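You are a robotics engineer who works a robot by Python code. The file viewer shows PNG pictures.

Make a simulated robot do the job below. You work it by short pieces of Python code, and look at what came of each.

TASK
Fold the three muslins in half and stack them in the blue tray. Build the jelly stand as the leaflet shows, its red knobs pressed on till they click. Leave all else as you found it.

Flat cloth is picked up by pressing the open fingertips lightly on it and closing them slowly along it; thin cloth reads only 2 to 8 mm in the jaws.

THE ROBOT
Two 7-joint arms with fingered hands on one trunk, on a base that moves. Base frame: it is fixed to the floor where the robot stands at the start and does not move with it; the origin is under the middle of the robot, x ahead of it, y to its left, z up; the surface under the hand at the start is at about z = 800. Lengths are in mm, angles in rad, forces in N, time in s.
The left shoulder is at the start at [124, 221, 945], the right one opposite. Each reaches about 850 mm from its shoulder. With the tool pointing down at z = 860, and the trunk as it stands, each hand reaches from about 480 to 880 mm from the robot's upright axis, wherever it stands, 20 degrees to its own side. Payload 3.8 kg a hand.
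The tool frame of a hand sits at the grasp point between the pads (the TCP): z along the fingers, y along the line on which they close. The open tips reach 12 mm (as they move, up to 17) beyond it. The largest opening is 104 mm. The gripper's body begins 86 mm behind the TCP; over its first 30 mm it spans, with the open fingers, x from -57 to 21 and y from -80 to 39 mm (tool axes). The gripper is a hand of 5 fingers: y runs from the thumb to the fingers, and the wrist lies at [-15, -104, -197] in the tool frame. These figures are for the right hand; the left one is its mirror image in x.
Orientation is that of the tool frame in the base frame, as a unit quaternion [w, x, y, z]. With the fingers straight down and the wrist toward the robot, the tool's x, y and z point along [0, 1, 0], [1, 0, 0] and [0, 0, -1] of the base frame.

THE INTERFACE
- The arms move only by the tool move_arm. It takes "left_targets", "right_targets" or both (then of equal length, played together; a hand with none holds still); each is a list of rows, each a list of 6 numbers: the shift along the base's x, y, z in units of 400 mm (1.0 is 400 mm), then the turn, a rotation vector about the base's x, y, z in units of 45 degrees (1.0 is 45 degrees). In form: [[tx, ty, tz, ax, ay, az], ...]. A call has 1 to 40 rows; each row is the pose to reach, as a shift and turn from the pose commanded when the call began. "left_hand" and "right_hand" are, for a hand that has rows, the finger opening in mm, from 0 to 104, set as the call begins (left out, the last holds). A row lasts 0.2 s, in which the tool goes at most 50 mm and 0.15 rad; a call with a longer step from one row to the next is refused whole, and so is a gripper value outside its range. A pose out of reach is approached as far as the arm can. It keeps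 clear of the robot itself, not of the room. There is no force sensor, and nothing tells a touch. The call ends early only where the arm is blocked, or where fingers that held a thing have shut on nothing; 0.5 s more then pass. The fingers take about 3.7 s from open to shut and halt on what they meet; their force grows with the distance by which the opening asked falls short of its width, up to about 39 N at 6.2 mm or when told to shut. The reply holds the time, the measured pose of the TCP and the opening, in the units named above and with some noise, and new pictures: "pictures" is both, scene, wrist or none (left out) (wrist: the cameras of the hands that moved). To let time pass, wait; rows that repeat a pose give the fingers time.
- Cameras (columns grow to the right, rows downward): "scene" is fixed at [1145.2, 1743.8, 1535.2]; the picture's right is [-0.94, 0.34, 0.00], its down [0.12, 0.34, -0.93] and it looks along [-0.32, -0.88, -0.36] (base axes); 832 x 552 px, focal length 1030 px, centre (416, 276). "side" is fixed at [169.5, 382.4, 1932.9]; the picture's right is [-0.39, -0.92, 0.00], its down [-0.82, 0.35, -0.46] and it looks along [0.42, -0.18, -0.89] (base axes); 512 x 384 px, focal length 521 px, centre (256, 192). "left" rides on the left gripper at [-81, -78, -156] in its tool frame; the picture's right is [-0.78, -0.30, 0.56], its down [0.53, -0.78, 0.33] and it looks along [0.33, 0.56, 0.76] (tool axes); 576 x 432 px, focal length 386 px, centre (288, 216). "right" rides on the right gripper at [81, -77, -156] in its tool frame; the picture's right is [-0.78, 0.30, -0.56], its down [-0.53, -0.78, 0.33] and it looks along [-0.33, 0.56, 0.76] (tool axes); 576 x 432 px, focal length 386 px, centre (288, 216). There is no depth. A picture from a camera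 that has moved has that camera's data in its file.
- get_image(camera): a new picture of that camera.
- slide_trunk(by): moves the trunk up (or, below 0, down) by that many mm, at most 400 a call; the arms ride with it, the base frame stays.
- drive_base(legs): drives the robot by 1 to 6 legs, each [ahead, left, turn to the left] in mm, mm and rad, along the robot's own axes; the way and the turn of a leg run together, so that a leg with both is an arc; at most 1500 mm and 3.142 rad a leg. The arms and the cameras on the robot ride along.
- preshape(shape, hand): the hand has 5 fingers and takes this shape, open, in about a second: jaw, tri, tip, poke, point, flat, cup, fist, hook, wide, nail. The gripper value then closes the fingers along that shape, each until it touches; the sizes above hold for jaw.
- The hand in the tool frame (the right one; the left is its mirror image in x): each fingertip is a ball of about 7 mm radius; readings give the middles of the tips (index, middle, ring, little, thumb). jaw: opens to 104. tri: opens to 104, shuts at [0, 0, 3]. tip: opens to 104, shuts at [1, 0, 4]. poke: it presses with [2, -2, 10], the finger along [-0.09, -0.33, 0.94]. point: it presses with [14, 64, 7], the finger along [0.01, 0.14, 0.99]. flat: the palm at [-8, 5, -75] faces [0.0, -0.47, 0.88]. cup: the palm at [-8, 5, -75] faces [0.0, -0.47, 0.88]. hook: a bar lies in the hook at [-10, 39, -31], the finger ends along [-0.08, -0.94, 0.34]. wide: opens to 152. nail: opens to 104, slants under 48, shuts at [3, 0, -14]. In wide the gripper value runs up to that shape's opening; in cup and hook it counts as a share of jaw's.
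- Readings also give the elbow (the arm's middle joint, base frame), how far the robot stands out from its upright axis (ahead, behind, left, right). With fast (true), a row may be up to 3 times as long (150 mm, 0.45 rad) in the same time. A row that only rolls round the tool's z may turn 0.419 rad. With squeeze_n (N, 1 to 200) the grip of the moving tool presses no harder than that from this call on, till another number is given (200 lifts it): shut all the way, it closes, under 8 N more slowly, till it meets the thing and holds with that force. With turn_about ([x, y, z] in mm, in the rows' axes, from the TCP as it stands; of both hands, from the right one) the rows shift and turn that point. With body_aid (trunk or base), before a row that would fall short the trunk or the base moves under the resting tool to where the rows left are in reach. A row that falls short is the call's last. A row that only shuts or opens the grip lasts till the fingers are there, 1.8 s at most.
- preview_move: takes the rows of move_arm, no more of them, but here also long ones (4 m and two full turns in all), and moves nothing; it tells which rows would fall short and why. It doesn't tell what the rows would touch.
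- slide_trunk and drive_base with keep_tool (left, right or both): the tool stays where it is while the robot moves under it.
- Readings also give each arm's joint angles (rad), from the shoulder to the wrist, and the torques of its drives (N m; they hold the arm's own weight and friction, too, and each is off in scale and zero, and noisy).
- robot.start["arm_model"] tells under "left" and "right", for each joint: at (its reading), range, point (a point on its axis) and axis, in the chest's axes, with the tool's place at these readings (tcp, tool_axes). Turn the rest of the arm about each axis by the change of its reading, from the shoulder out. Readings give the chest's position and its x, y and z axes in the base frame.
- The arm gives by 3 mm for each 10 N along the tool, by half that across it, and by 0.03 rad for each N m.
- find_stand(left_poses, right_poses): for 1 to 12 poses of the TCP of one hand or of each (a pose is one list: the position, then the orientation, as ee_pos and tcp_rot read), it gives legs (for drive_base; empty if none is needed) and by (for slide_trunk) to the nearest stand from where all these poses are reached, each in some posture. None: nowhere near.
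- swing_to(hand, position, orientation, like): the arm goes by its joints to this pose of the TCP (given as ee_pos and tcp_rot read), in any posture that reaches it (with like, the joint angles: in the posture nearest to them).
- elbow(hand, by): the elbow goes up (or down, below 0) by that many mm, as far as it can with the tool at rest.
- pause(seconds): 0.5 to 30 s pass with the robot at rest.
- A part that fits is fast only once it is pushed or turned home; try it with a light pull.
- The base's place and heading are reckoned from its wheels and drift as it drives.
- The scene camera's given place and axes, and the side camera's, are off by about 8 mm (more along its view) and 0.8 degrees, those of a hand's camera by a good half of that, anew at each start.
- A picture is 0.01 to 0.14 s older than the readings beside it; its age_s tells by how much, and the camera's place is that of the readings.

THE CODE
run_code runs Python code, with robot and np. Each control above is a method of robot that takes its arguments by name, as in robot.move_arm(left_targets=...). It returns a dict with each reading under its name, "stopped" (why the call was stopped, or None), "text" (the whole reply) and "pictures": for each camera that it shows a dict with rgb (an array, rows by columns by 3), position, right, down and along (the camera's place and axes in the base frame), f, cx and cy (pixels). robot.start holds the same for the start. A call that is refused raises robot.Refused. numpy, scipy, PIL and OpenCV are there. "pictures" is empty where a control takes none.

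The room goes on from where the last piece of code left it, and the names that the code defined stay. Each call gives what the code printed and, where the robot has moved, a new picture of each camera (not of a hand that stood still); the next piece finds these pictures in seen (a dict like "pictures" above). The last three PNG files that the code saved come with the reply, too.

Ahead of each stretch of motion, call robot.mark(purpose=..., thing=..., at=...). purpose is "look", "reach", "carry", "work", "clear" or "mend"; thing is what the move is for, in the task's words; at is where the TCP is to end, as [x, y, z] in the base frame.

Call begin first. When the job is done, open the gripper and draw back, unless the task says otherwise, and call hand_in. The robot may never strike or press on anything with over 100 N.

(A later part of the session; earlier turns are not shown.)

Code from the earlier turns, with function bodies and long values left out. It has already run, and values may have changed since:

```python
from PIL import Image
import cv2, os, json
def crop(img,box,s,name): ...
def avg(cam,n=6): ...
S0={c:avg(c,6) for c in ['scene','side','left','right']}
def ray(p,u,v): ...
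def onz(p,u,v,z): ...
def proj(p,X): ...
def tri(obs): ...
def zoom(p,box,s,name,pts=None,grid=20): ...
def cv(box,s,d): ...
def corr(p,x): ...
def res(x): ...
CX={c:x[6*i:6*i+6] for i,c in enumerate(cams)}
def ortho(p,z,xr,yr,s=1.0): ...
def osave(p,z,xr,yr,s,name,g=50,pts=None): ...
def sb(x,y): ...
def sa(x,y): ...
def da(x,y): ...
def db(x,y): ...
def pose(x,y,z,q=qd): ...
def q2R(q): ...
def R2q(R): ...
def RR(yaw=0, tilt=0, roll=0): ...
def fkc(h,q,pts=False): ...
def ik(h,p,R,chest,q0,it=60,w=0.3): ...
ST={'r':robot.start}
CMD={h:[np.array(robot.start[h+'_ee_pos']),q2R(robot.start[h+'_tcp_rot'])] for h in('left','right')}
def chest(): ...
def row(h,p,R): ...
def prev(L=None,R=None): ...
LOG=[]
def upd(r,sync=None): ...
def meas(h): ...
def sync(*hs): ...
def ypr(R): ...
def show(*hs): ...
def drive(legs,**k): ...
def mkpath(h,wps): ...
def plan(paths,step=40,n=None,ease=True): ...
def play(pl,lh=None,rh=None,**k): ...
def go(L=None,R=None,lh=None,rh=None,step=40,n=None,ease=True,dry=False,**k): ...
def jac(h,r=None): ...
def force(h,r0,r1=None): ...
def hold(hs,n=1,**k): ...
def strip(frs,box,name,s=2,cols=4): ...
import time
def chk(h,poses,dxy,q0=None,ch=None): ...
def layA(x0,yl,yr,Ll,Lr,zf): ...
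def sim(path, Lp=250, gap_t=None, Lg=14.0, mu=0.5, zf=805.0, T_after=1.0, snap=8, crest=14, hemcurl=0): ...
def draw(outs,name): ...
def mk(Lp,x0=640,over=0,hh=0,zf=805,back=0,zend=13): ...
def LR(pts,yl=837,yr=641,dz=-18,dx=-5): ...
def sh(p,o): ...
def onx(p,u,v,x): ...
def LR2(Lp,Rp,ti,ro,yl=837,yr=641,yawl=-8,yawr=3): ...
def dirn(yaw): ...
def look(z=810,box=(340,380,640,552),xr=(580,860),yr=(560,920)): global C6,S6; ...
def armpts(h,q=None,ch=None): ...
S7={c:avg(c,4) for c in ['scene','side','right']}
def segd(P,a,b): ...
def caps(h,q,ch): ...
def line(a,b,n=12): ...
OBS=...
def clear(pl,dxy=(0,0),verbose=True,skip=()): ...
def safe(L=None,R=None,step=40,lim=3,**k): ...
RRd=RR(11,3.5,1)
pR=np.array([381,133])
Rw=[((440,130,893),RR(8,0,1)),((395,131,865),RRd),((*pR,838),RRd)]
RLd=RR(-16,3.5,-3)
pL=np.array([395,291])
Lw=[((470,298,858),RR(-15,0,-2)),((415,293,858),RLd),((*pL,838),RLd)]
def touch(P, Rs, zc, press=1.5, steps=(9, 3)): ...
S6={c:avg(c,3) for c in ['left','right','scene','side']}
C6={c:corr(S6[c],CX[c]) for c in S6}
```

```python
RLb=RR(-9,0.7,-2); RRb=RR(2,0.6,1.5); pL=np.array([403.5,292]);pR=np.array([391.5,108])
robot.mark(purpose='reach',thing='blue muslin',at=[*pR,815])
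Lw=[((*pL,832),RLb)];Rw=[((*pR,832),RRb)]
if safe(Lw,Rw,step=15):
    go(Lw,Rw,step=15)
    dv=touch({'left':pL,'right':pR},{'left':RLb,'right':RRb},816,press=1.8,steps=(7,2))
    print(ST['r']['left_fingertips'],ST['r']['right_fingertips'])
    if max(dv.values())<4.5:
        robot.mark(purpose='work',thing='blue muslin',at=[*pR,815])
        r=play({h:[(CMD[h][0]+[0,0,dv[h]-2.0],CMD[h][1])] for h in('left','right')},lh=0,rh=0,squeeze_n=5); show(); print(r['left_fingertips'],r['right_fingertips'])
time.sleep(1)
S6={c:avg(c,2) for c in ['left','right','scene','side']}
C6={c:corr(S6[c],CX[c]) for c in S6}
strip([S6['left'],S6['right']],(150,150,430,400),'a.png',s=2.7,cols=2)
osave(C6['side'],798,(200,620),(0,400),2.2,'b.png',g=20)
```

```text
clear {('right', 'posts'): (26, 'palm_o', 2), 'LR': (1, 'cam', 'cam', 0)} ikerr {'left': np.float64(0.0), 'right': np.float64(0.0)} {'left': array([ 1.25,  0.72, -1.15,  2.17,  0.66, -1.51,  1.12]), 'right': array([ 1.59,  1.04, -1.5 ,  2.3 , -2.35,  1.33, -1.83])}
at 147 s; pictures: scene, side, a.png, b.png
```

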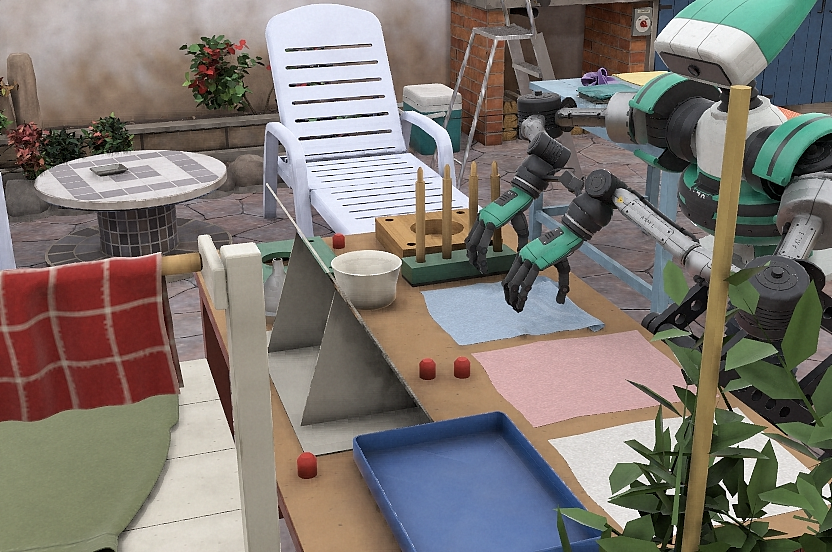

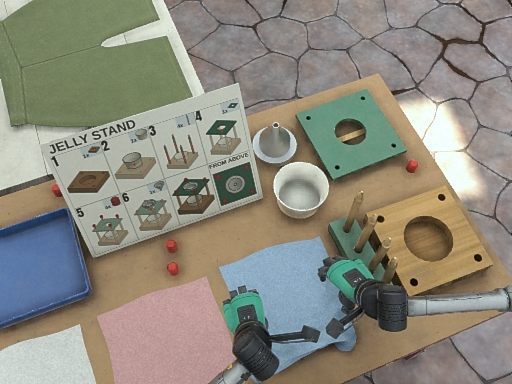

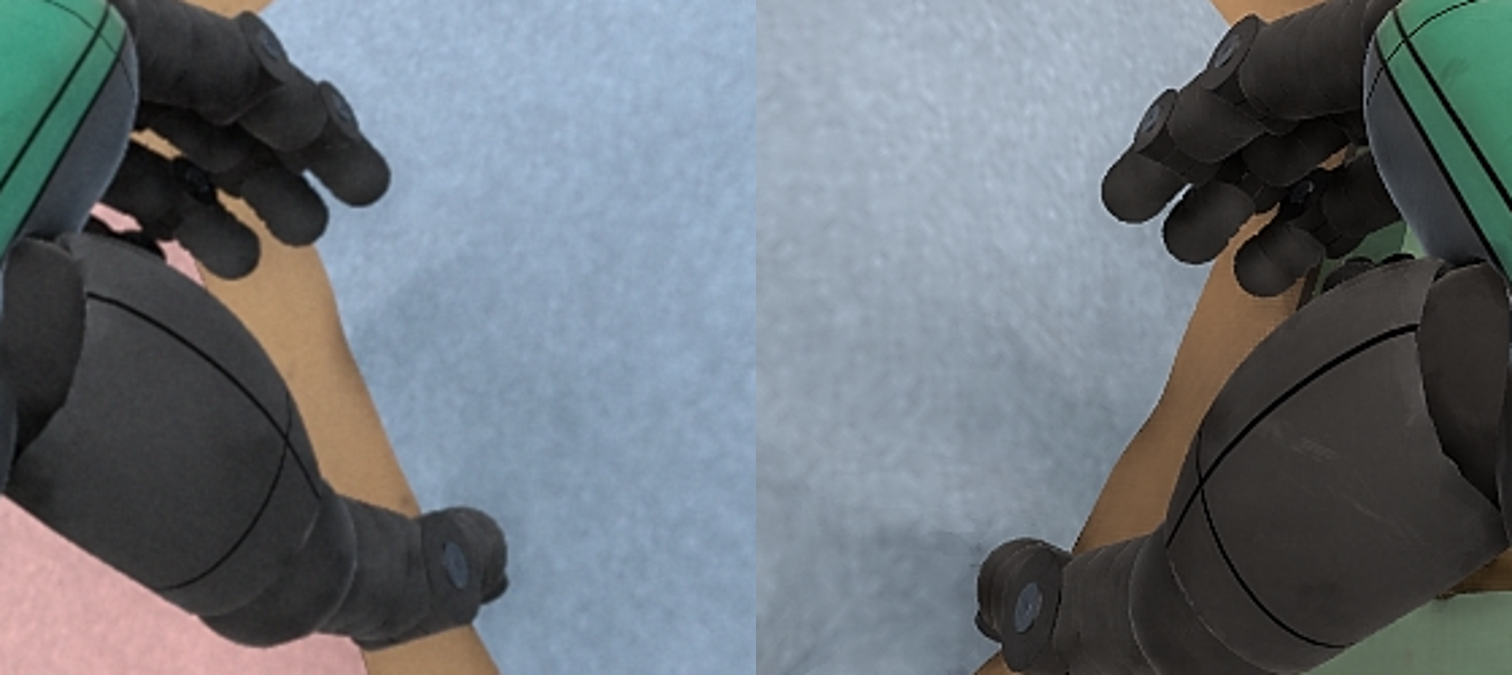

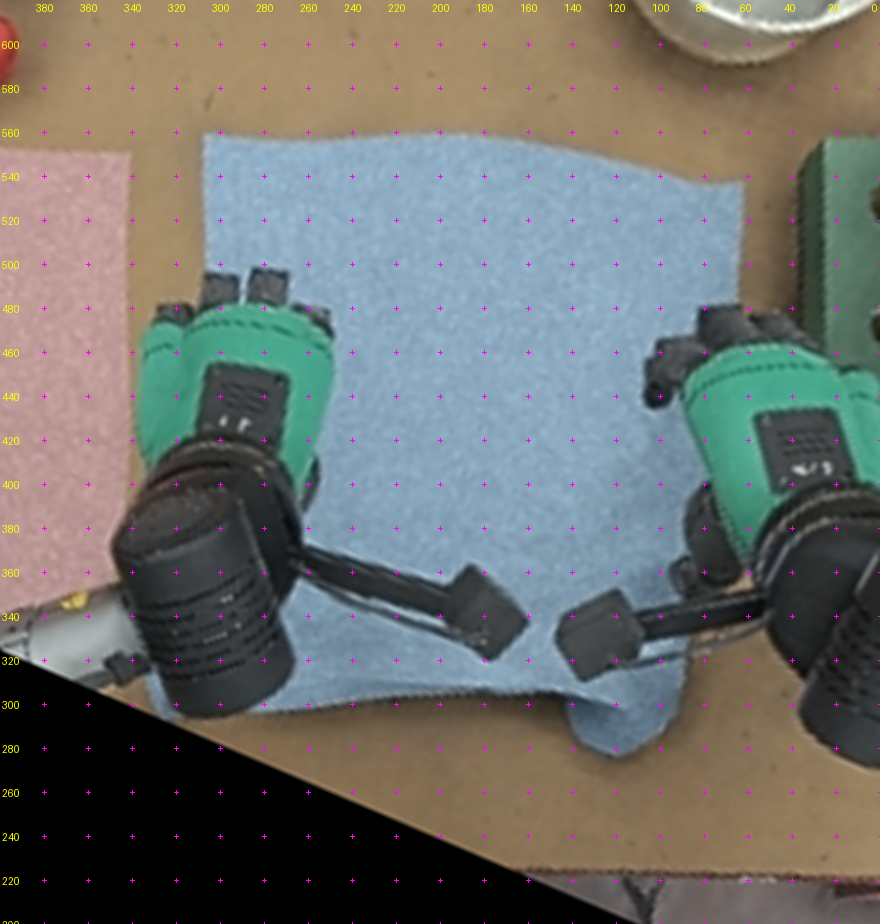

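```python
_caps=caps
def caps(h,q,ch):
    c=_caps(h,q,ch); c['cam']=(c['cam'][0],c['cam'][1],18); return c
def pinch(pL,pR,RLb,RRb,thing,zc=816):
    robot.mark(purpose='reach',thing=thing,at=[*pR,zc])
    dv=touch({'left':pL,'right':pR},{'left':RLb,'right':RRb},zc,press=1.8,steps=(7,2))
    print(ST['r']['left_fingertips'],ST['r']['right_fingertips'])
    if max(dv.values())<4.5:
        robot.mark(purpose='work',thing=thing,at=[*pR,zc])
        r=play({h:[(CMD[h][0]+[0,0,dv[h]-2.0],CMD[h][1])] for h in('left','right')},lh=0,rh=0,squeeze_n=5); show(); print(r['left_fingertips'],r['right_fingertips'])
def look2(yr):
    global S6,C6
    time.sleep(1)
    S6={c:avg(c,2) for c in ['left','right','scene','side']}
    C6={c:corr(S6[c],CX[c]) for c in S6}
    strip([S6['left'],S6['right']],(150,150,430,400),'a.png',s=2.7,cols=2)
    osave(C6['side'],798,(200,620),yr,2.2,'b.png',g=20)
if safe(Lw,Rw,step=15):
    go(Lw,Rw,step=15); pinch(pL,pR,RLb,RRb,'blue muslin')
look2((0,400))
```

```text
clear {('right', 'posts'): (26, 'palm_o', 2), 'LR': (7, 'cam', 'cam', 0)} ikerr {'left': np.float64(0.0), 'right': np.float64(0.0)} {'left': array([ 1.25,  0.72, -1.15,  2.17,  0.66, -1.51,  1.12]), 'right': array([ 1.59,  1.04, -1.5 ,  2.3 , -2.35,  1.33, -1.83])}
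touch z {'left': array([403.7, 292.5, 815.6]), 'right': array([391.6, 108.2, 815.7])} held up {'left': np.float64(1.4), 'right': np.float64(1.5)} F {'left': array([0.5, 0.5, 5.2]), 'right': array([0.7, 0.1, 3. ])}
[[-6.2, 39.0, 3.6], [10.3, 39.8, 2.5], [26.0, 38.6, -0.7], [42.5, 40.2, -13.4], [-0.2, -41.1, 3.0]] [[5.1, 38.5, 3.6], [-10.8, 39.1, 3.6], [-27.4, 38.9, -0.2], [-42.1, 37.6, -11.1], [0.0, -39.8, 1.7]]
left [404.9 292.3 815.9] ypr [-9.   1.1 -1.9] gap 25.4 dev [ 1.3 -0.7  2.7] q [1.19, 0.717, -1.145, 2.162, 0.599, -1.485, 1.108] tq [7.45, 0.83, 7.17, 3.04, 0.55, -0.3, -0.04] elbow [190.1, 632.8, 943.8]
right [392.9 108.3 815.8] ypr [1.9 0.6 1.4] gap 26.0 dev [1.2 0.  1.8] q [1.538, 1.033, -1.496, 2.285, -2.398, 1.314, -1.829] tq [7.68, 2.29, 4.85, 1.65, 0.08, -0.02, -0.21] elbow [154.9, -215.9, 1027.0]
base [-92.4, 242.4, -0.005] chest [-51.6, 241.0, 1080.0] t 153.0
[[-5.6, -1.8, 2.3], [10.8, 36.9, 4.0], [27.1, 11.4, 0.1], [42.8, 14.6, -11.7], [-1.0, -16.3, 2.1]] [[5.8, -2.1, 1.3], [-11.5, 38.1, 4.1], [-27.6, 14.2, 1.6], [-43.6, 42.1, -13.3], [0.6, -16.3, 1.8]]
at 153 s; pictures: scene, right, left, side, a.png, b.png
```

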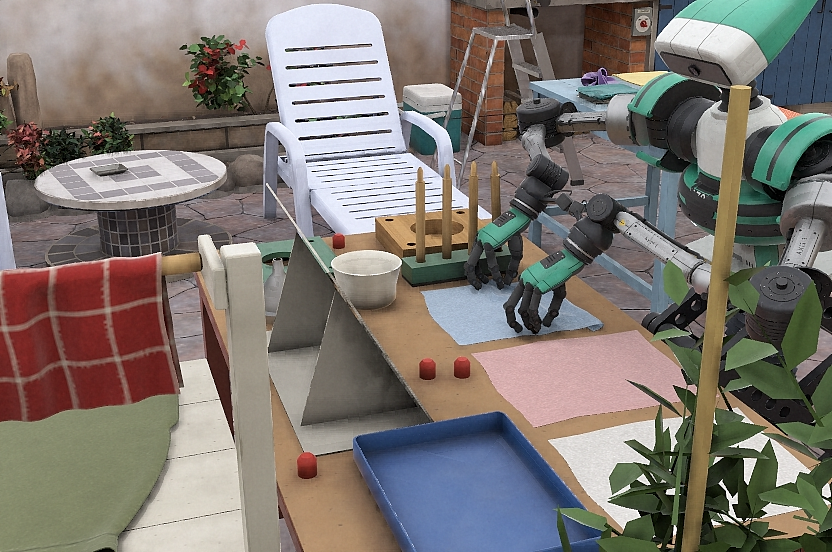

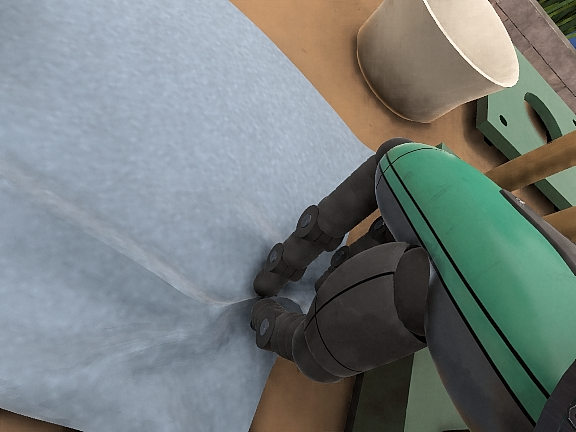

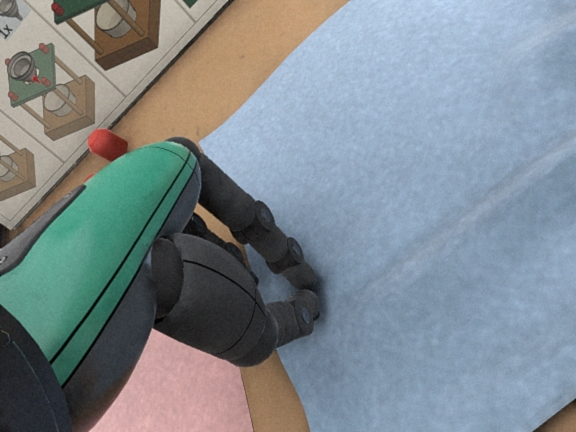

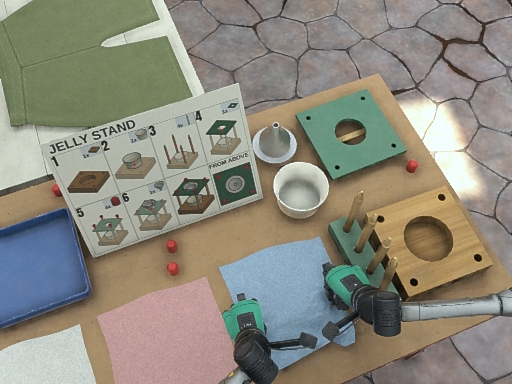

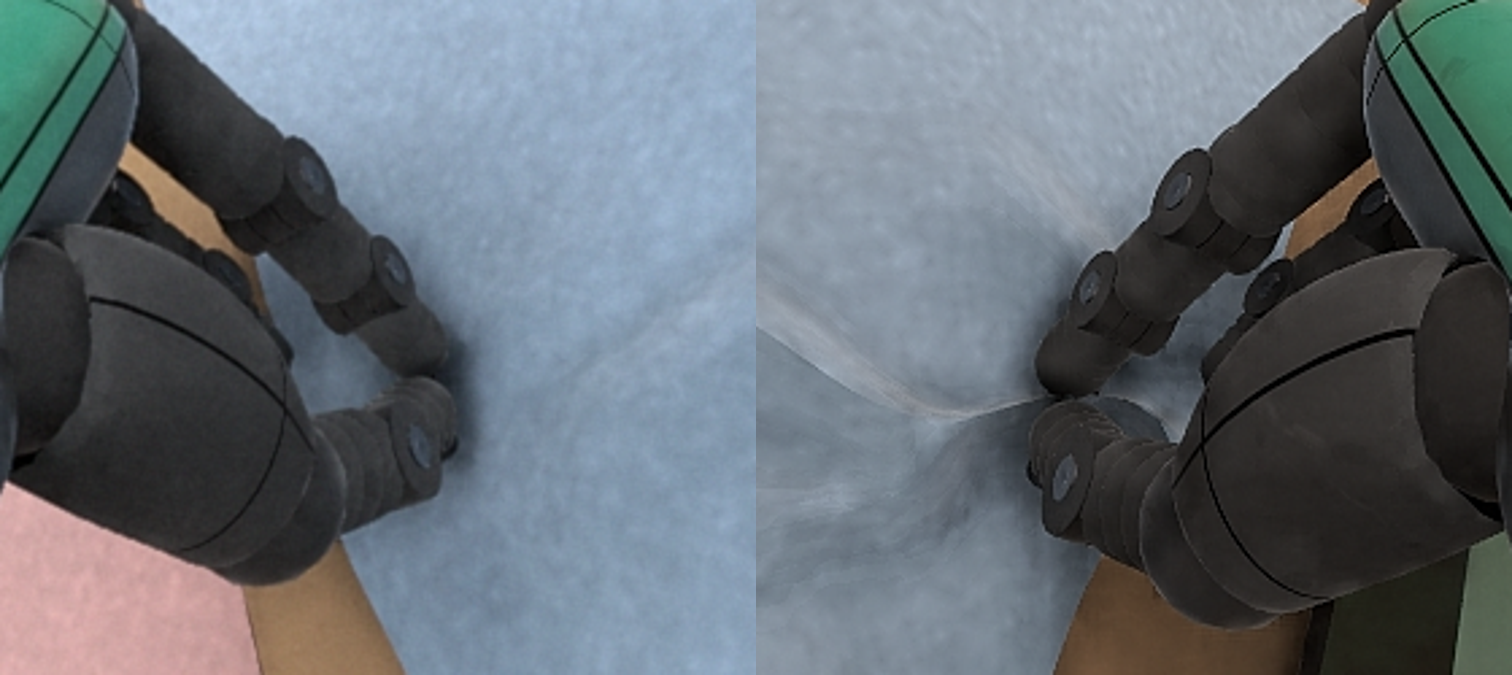

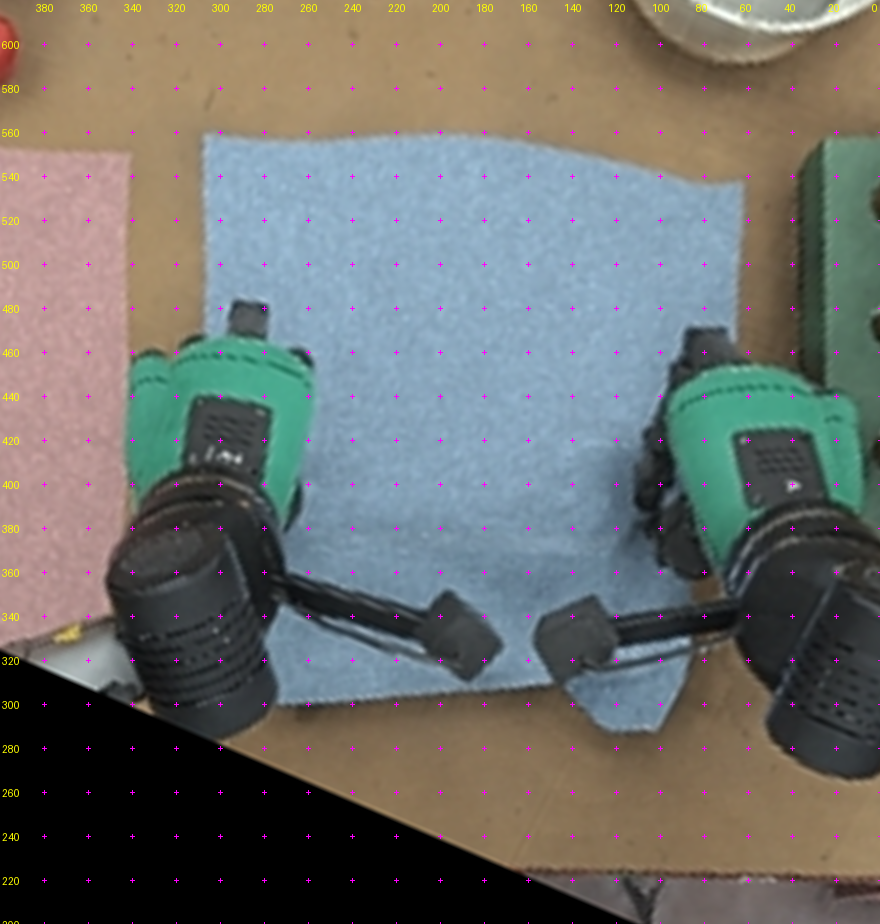

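```python
import time, inspect
S6={c:avg(c,2) for c in ['left','right','scene','side']}
C6={c:corr(S6[c],CX[c]) for c in S6}
strip([S6['left'],S6['right']],(0,0,576,432),'a.png',s=1.4,cols=2)
osave(C6['side'],798,(200,950),(-300,950),1.1,'b.png',g=50)
Image.fromarray(S6['scene']['rgb']).resize((1248,828),Image.BICUBIC).save('c.png')
```

```text
at 153 s; pictures: a.png, b.png, c.png
```

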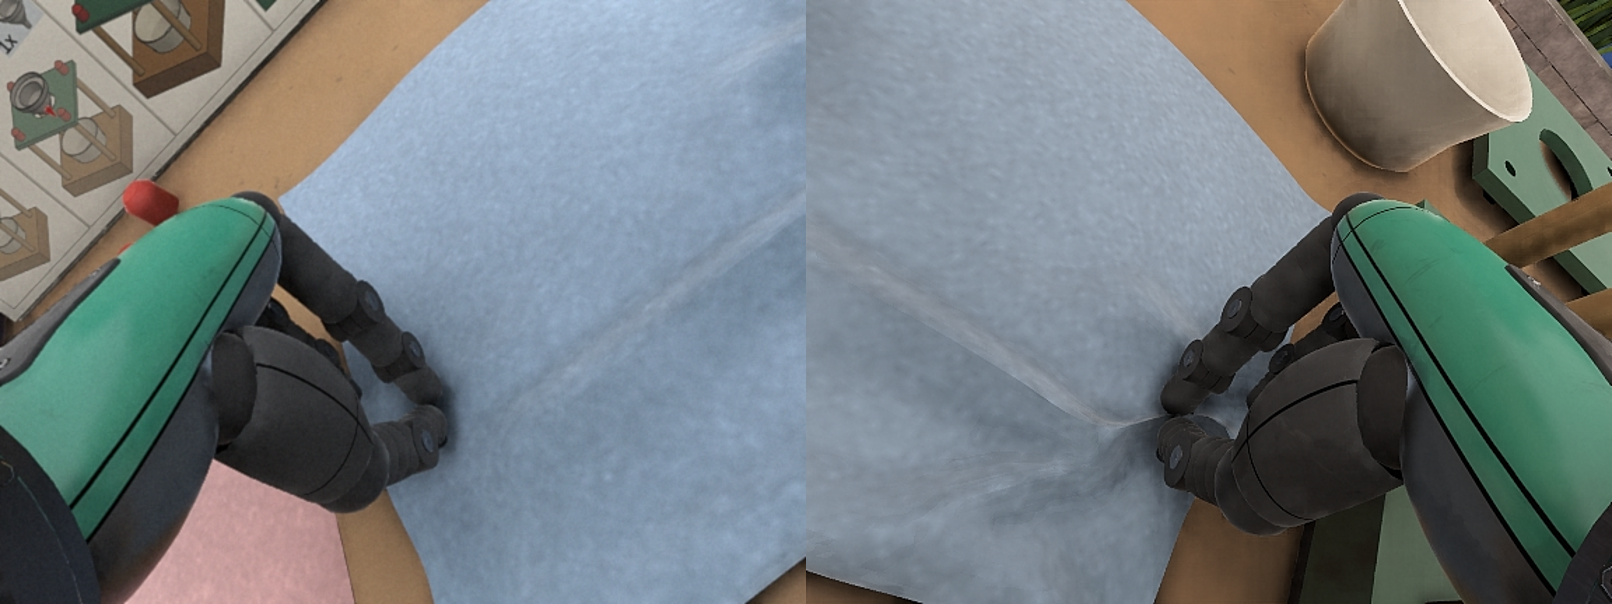

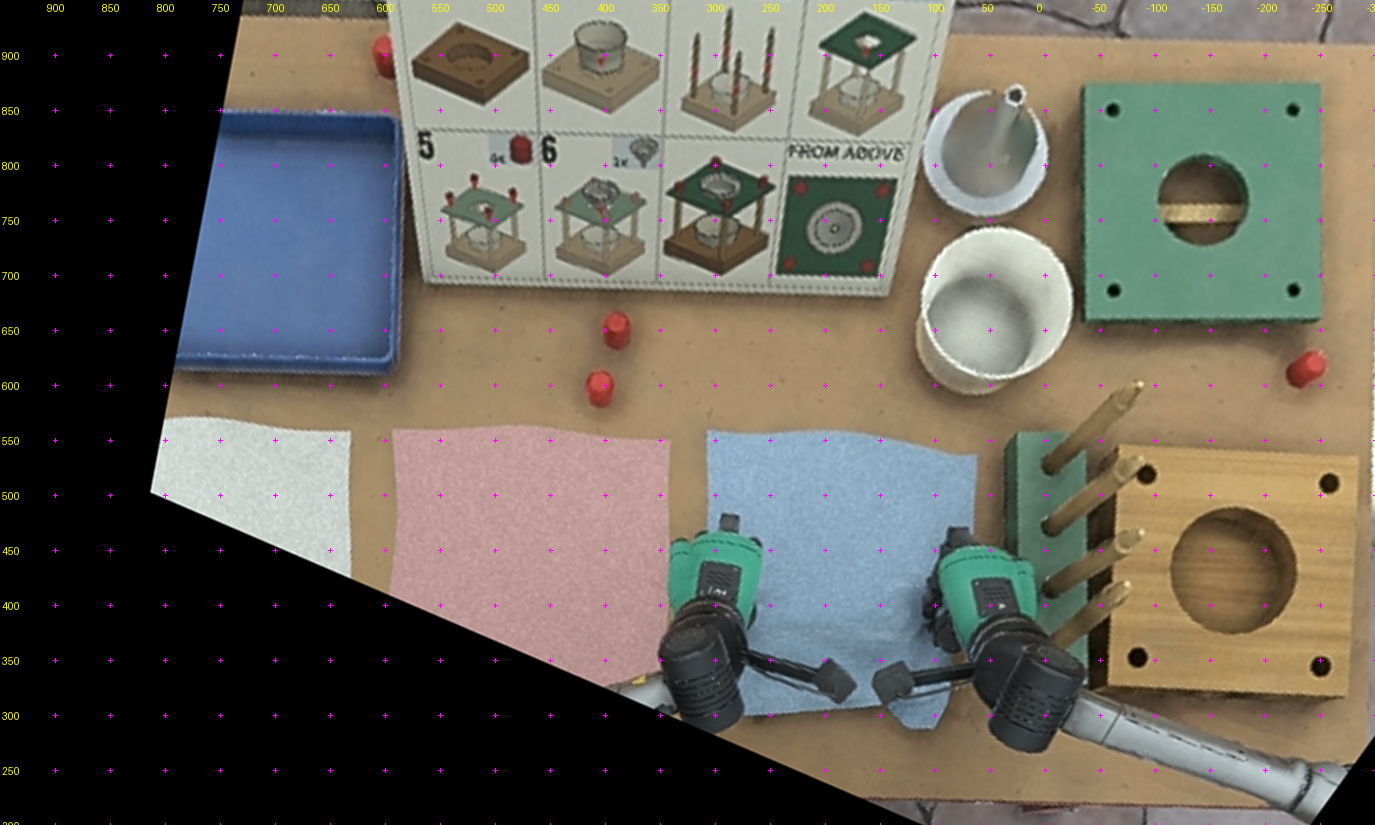

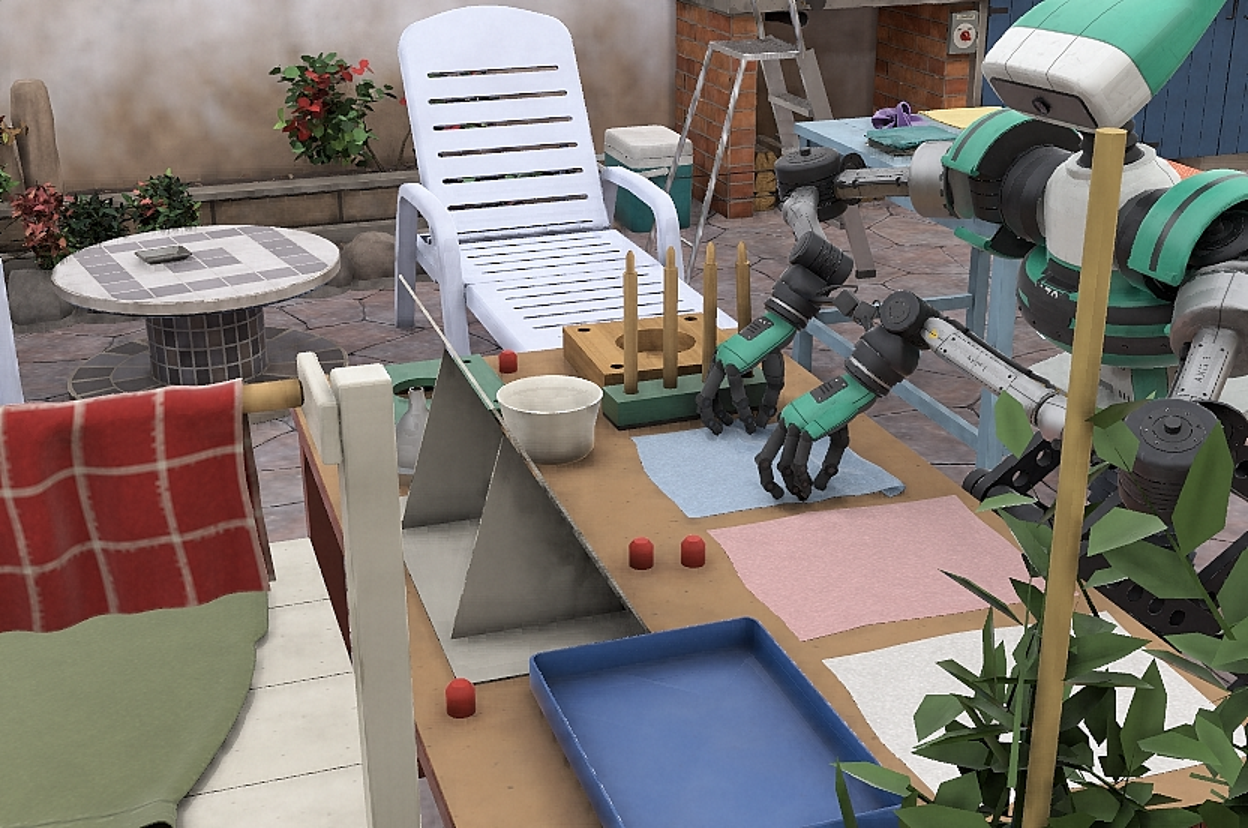

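```python
seenk=set()
for h,s,g,t in LOG:
    if s=='jaw' and g>35:
        k=(h,round(g/3))
        if k in seenk: continue
        seenk.add(k); print(h,g,t[[0,1,2,4]].round(1).tolist())
print(OBS.keys())
print(CMD)
```

```text
left 103.7 [[-6.9, 58.3, 2.9], [10.7, 58.6, 4.9], [27.8, 60.2, 0.0], [0.1, -58.8, 2.3]]
right 103.7 [[5.3, 58.1, 3.0], [-12.0, 59.0, 4.3], [-28.2, 59.4, -0.1], [-0.1, -58.7, 1.2]]
right 95.1 [[12.0, 57.4, 3.6], [-13.4, 57.2, 3.4], [-27.9, 50.7, 1.6], [-2.5, -57.4, 2.5]]
left 96.0 [[-7.8, 52.6, 4.8], [10.9, 52.3, 6.3], [27.3, 50.7, 2.0], [1.7, -58.3, 1.6]]
right 99.3 [[7.2, 59.1, 2.5], [-10.5, 59.3, 3.9], [-28.7, 60.4, -0.6], [0.2, -58.7, 0.9]]
left 44.1 [[-5.6, 29.3, 4.3], [11.2, 29.5, 4.2], [28.0, 30.1, -0.4], [0.0, -30.2, 3.0]]
right 43.9 [[6.3, 29.5, 4.2], [-10.5, 28.5, 4.3], [-28.2, 29.4, 0.1], [-0.3, -29.5, 2.6]]
right 55.6 [[5.3, 35.3, 3.6], [-11.6, 34.8, 4.0], [-27.9, 36.1, 0.0], [-0.1, -35.5, 3.3]]
right 64.3 [[5.7, 40.4, 4.4], [-11.6, 40.7, 4.1], [-28.6, 39.5, -1.0], [0.1, -40.9, 3.4]]
left 60.5 [[-6.5, 37.8, 4.1], [11.2, 38.1, 4.5], [27.9, 39.0, 0.2], [-0.6, -39.2, 2.8]]
left 40.9 [[-6.0, 27.6, 4.4], [11.1, 28.7, 4.0], [27.2, 28.1, -0.3], [0.7, -28.4, 2.8]]
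right 43.0 [[6.5, 29.4, 4.6], [-11.0, 28.8, 3.3], [-28.0, 29.7, 1.0], [0.0, -29.3, 2.7]]
left 65.9 [[-6.2, 39.0, 3.6], [10.6, 38.4, 4.6], [26.0, 38.6, -0.7], [0.7, -40.1, 3.1]]
right 64.7 [[5.1, 38.5, 3.6], [-10.8, 39.1, 3.6], [-27.4, 38.9, -0.2], [0.8, -40.5, 2.8]]
left 64.0 [[-6.2, 39.0, 3.6], [10.6, 38.4, 4.6], [26.0, 38.6, -0.7], [-0.9, -41.0, 2.5]]
dict_keys(['posts', 'leaflet'])
{'left': [array([403.6, 293. , 813.2]), array([[ 0.15676029,  0.98761463,  0.00659975],
       [ 0.98701997, -0.15642279, -0.03637982],
       [-0.03489689,  0.012217  , -0.99931624]])], 'right': [array([391.7, 108.3, 814. ]), array([[-0.03516149,  0.99933603,  0.00954826],
       [ 0.99903879,  0.03489758,  0.02652634],
       [ 0.02617551,  0.01047178, -0.99960251]])]}
at 153 s; pictures: none, as the robot has not moved
```

```python
RLb=RR(-12,0.8,0.5); RRb=RR(5,0.8,-0.5)
pL=np.array([402.,295.]); pR=np.array([391.,106.])
print(safe(L=[(np.r_[pL,824],RLb)],R=[(np.r_[pR,824],RRb)]))
```

```text
clear {('right', 'posts'): (26, 'palm_o', 0), 'LR': (9, 'cam', 'cam', 0)} ikerr {'left': np.float64(0.0), 'right': np.float64(0.0)} {'left': array([ 1.23,  0.72, -1.16,  2.17,  0.64, -1.5 ,  1.06]), 'right': array([ 1.57,  1.04, -1.51,  2.3 , -2.37,  1.31, -1.89])}
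True
at 153 s; pictures: scene, side
```

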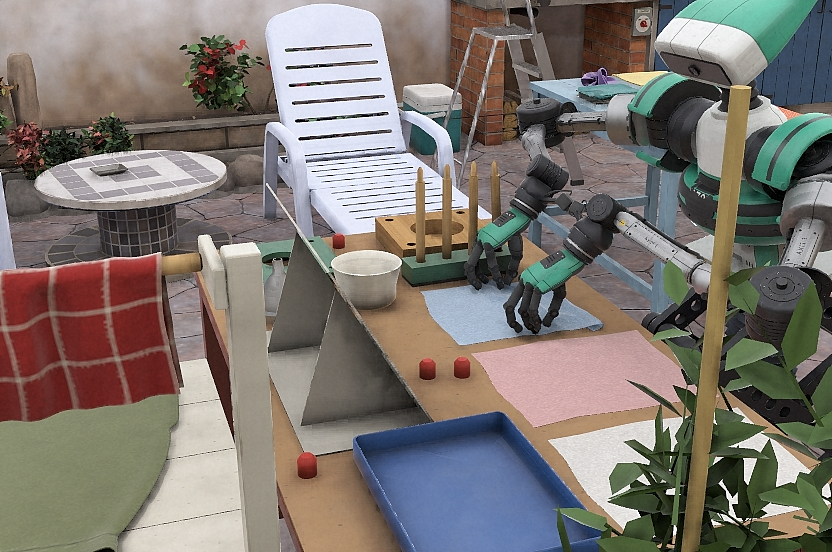

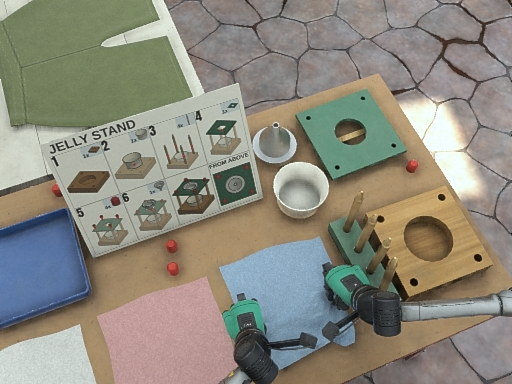

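```python
pL=np.array([404.,295.]); pR=np.array([393.,106.])
robot.mark(purpose='mend',thing='blue muslin',at=[*pR,816])
r=play({h:[(CMD[h][0]+[0,0,9],CMD[h][1])] for h in('left','right')})
r=go(L=[(np.r_[pL,825],RLb)],R=[(np.r_[pR,825],RRb)],lh=64,rh=64,n=9,squeeze_n=14)
print(r['left_fingertips'],r['right_fingertips']); show()
r0=r
dv=touch({'left':pL,'right':pR},{'left':RLb,'right':RRb},816,press=1.6,steps=(3,))
print(ST['r']['left_fingertips'],ST['r']['right_fingertips']); show()
look2((20,400))
```

```text
[[-6.1, 39.4, 4.2], [10.7, 38.5, 4.5], [26.8, 40.0, -0.4], [43.4, 41.6, -11.9], [-0.5, -39.7, 3.9]] [[5.8, 38.4, 3.8], [-11.2, 39.1, 4.2], [-26.8, 38.9, 0.8], [-42.5, 38.4, -10.8], [0.0, -39.8, 3.5]]
left [404.3 294.5 825.2] ypr [-11.8   0.8   0.5] gap 63.4 dev [ 0.3 -0.5  0.2] q [1.218, 0.714, -1.141, 2.166, 0.63, -1.51, 1.049] tq [10.22, 0.67, 11.18, 3.0, -0.76, 0.24, -0.02] elbow [194.0, 632.1, 950.3]
right [392.5 105.7 825.2] ypr [ 4.9  0.4 -0.7] gap 64.7 dev [-0.5 -0.3  0.2] q [1.562, 1.038, -1.487, 2.288, -2.363, 1.323, -1.904] tq [10.75, 1.37, 6.91, 0.95, -0.6, -0.23, -0.22] elbow [155.0, -217.0, 1031.9]
base [-92.5, 242.4, -0.005] chest [-51.6, 241.2, 1080.1] t 156.1
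touch z {'left': array([403.5, 294.8, 815.9]), 'right': array([393.9, 106.5, 816. ])} held up {'left': np.float64(1.5), 'right': np.float64(1.6)} F {'left': array([0.8, 0.5, 3.3]), 'right': array([-0.1, -0.5,  3.2])}
[[-6.1, 39.4, 4.2], [10.7, 38.5, 4.5], [26.8, 40.0, -0.4], [43.4, 41.6, -11.9], [-0.5, -39.7, 3.9]] [[5.9, 38.3, 4.1], [-11.2, 39.1, 4.2], [-26.8, 38.9, 0.8], [-42.5, 38.4, -10.8], [0.0, -39.8, 3.5]]
left [403.5 294.8 815.9] ypr [-11.8   0.8   0.5] gap 63.4 dev [-0.2 -0.7  1.7] q [1.213, 0.721, -1.169, 2.159, 0.613, -1.482, 1.059] tq [9.01, 0.19, 9.47, 2.59, -0.31, 0.04, -0.07] elbow [192.0, 633.8, 949.9]
right [393.9 106.5 816. ] ypr [ 4.9  0.4 -0.7] gap 64.7 dev [0.4 0.2 1.8] q [1.541, 1.03, -1.501, 2.272, -2.391, 1.306, -1.897] tq [9.28, 1.04, 5.97, 0.72, -0.26, -0.19, -0.3] elbow [155.9, -216.2, 1029.0]
base [-92.5, 242.4, -0.005] chest [-52.9, 241.0, 1081.2] t 156.8
at 157 s; pictures: scene, right, left, side, a.png, b.png
```

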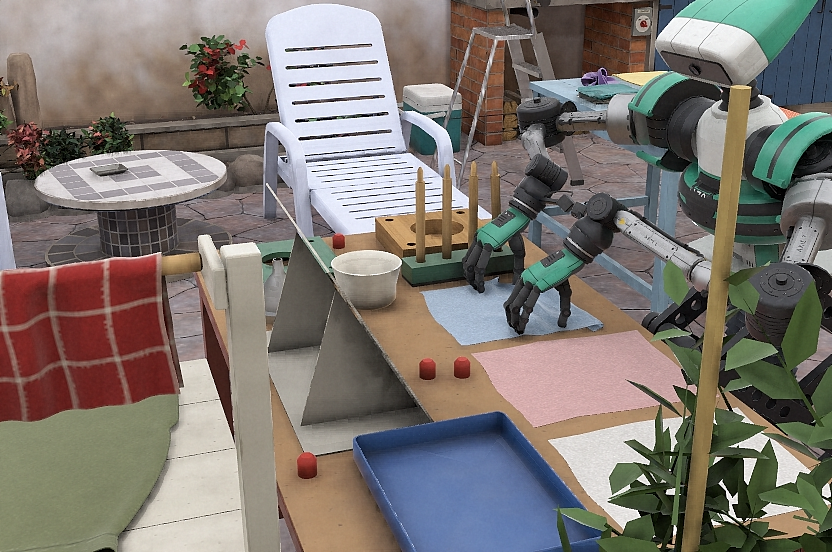

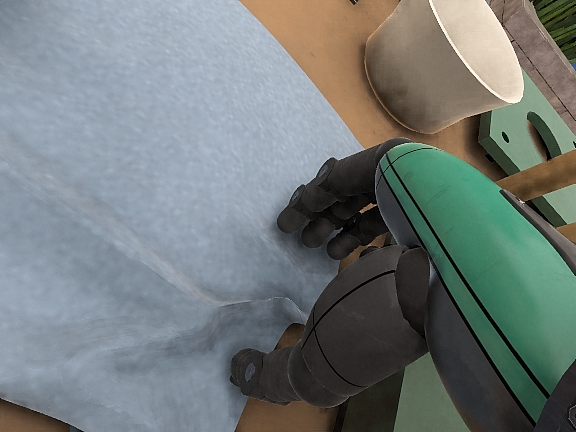

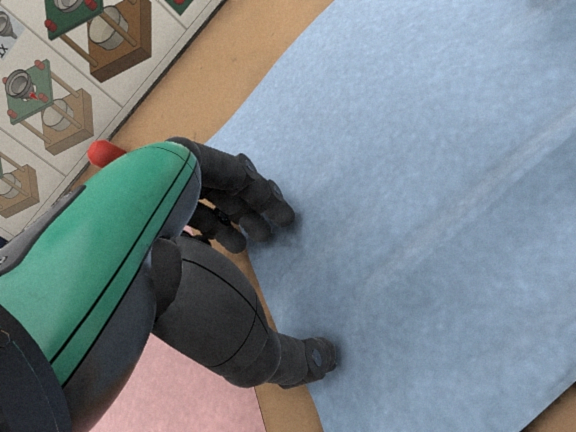

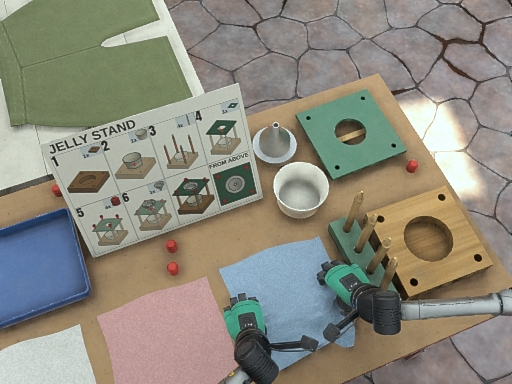

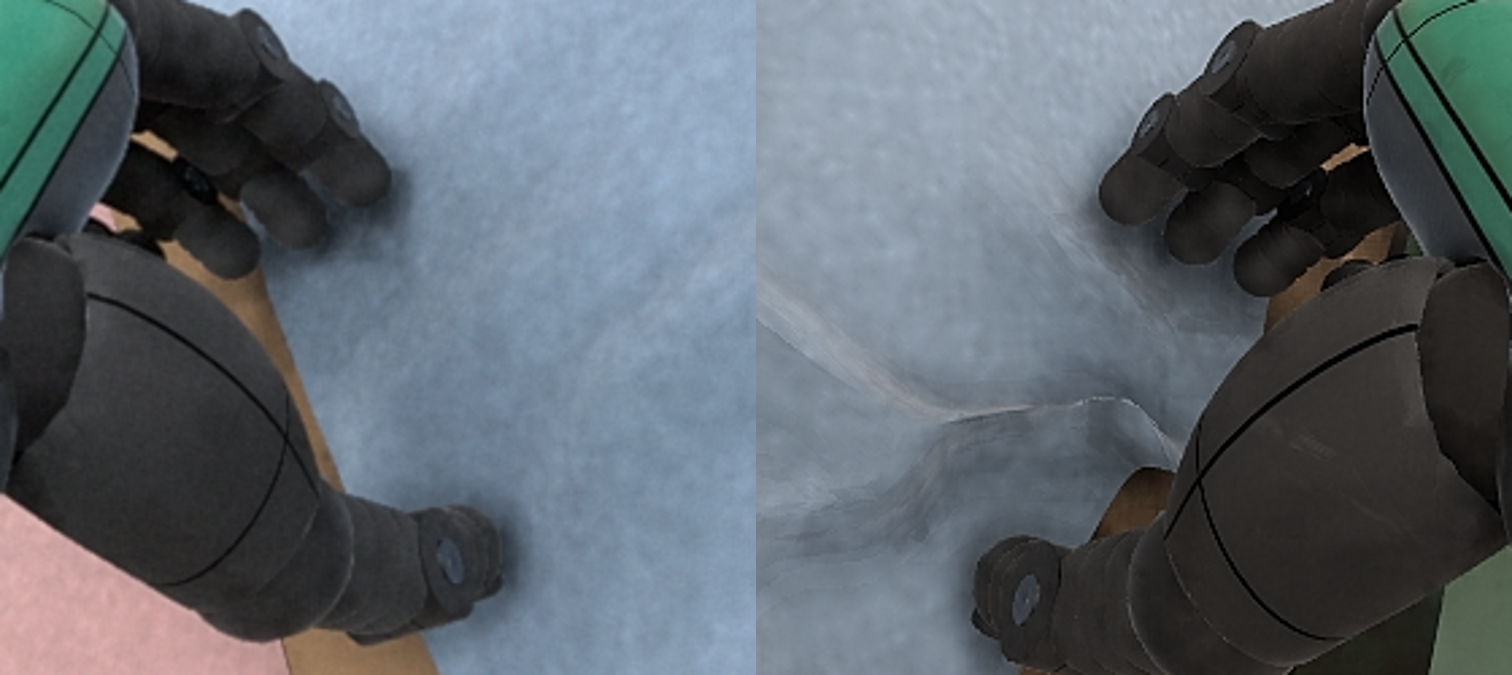

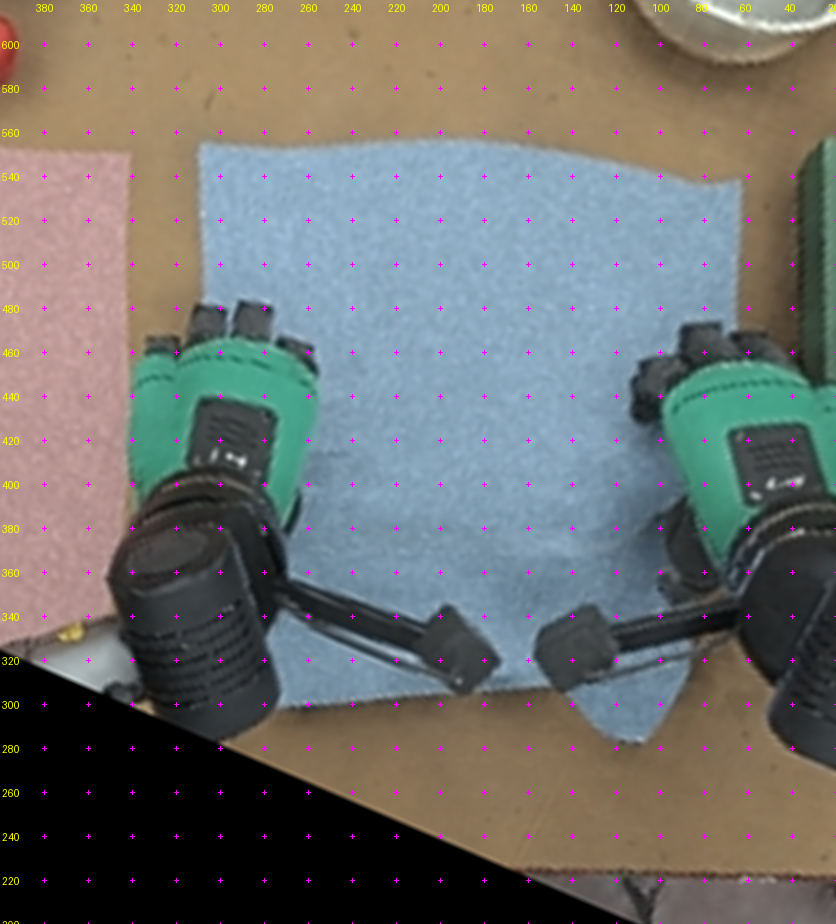

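```python
robot.mark(purpose='work',thing='blue muslin',at=[*pR,816])
r=hold(['left','right'],1,lh=0,rh=0,squeeze_n=14)
print(r['left_fingertips'],r['right_fingertips']); show()
look2((20,400))
```

```text
[[-6.6, 4.6, 3.9], [11.0, 14.7, 1.2], [27.5, 5.1, 0.5], [44.0, 7.3, -12.6], [1.6, -6.9, 3.2]] [[7.6, -2.8, 2.7], [-9.8, -1.9, 4.2], [-27.3, -1.0, -1.0], [-41.8, 39.2, -12.3], [3.4, -14.6, 1.7]]
left [401.9 294.4 816.6] ypr [-11.8   0.8   0.4] gap 0.0 dev [-1.8 -1.1  2.4] q [1.215, 0.723, -1.168, 2.162, 0.616, -1.485, 1.061] tq [8.77, 1.45, 9.41, 1.59, -1.2, 0.05, -0.05] elbow [192.0, 633.8, 949.9]
right [394.1 106.3 816.9] ypr [ 4.9  0.7 -0.8] gap 0.6 dev [0.6 0.  2.7] q [1.543, 1.031, -1.499, 2.276, -2.393, 1.306, -1.895] tq [7.31, 2.07, 4.38, 1.61, 0.15, -0.07, -0.29] elbow [155.0, -216.0, 1029.0]
base [-92.5, 242.4, -0.005] chest [-53.1, 241.1, 1081.0] t 160.8
at 162 s; pictures: scene, right, left, side, a.png, b.png
```

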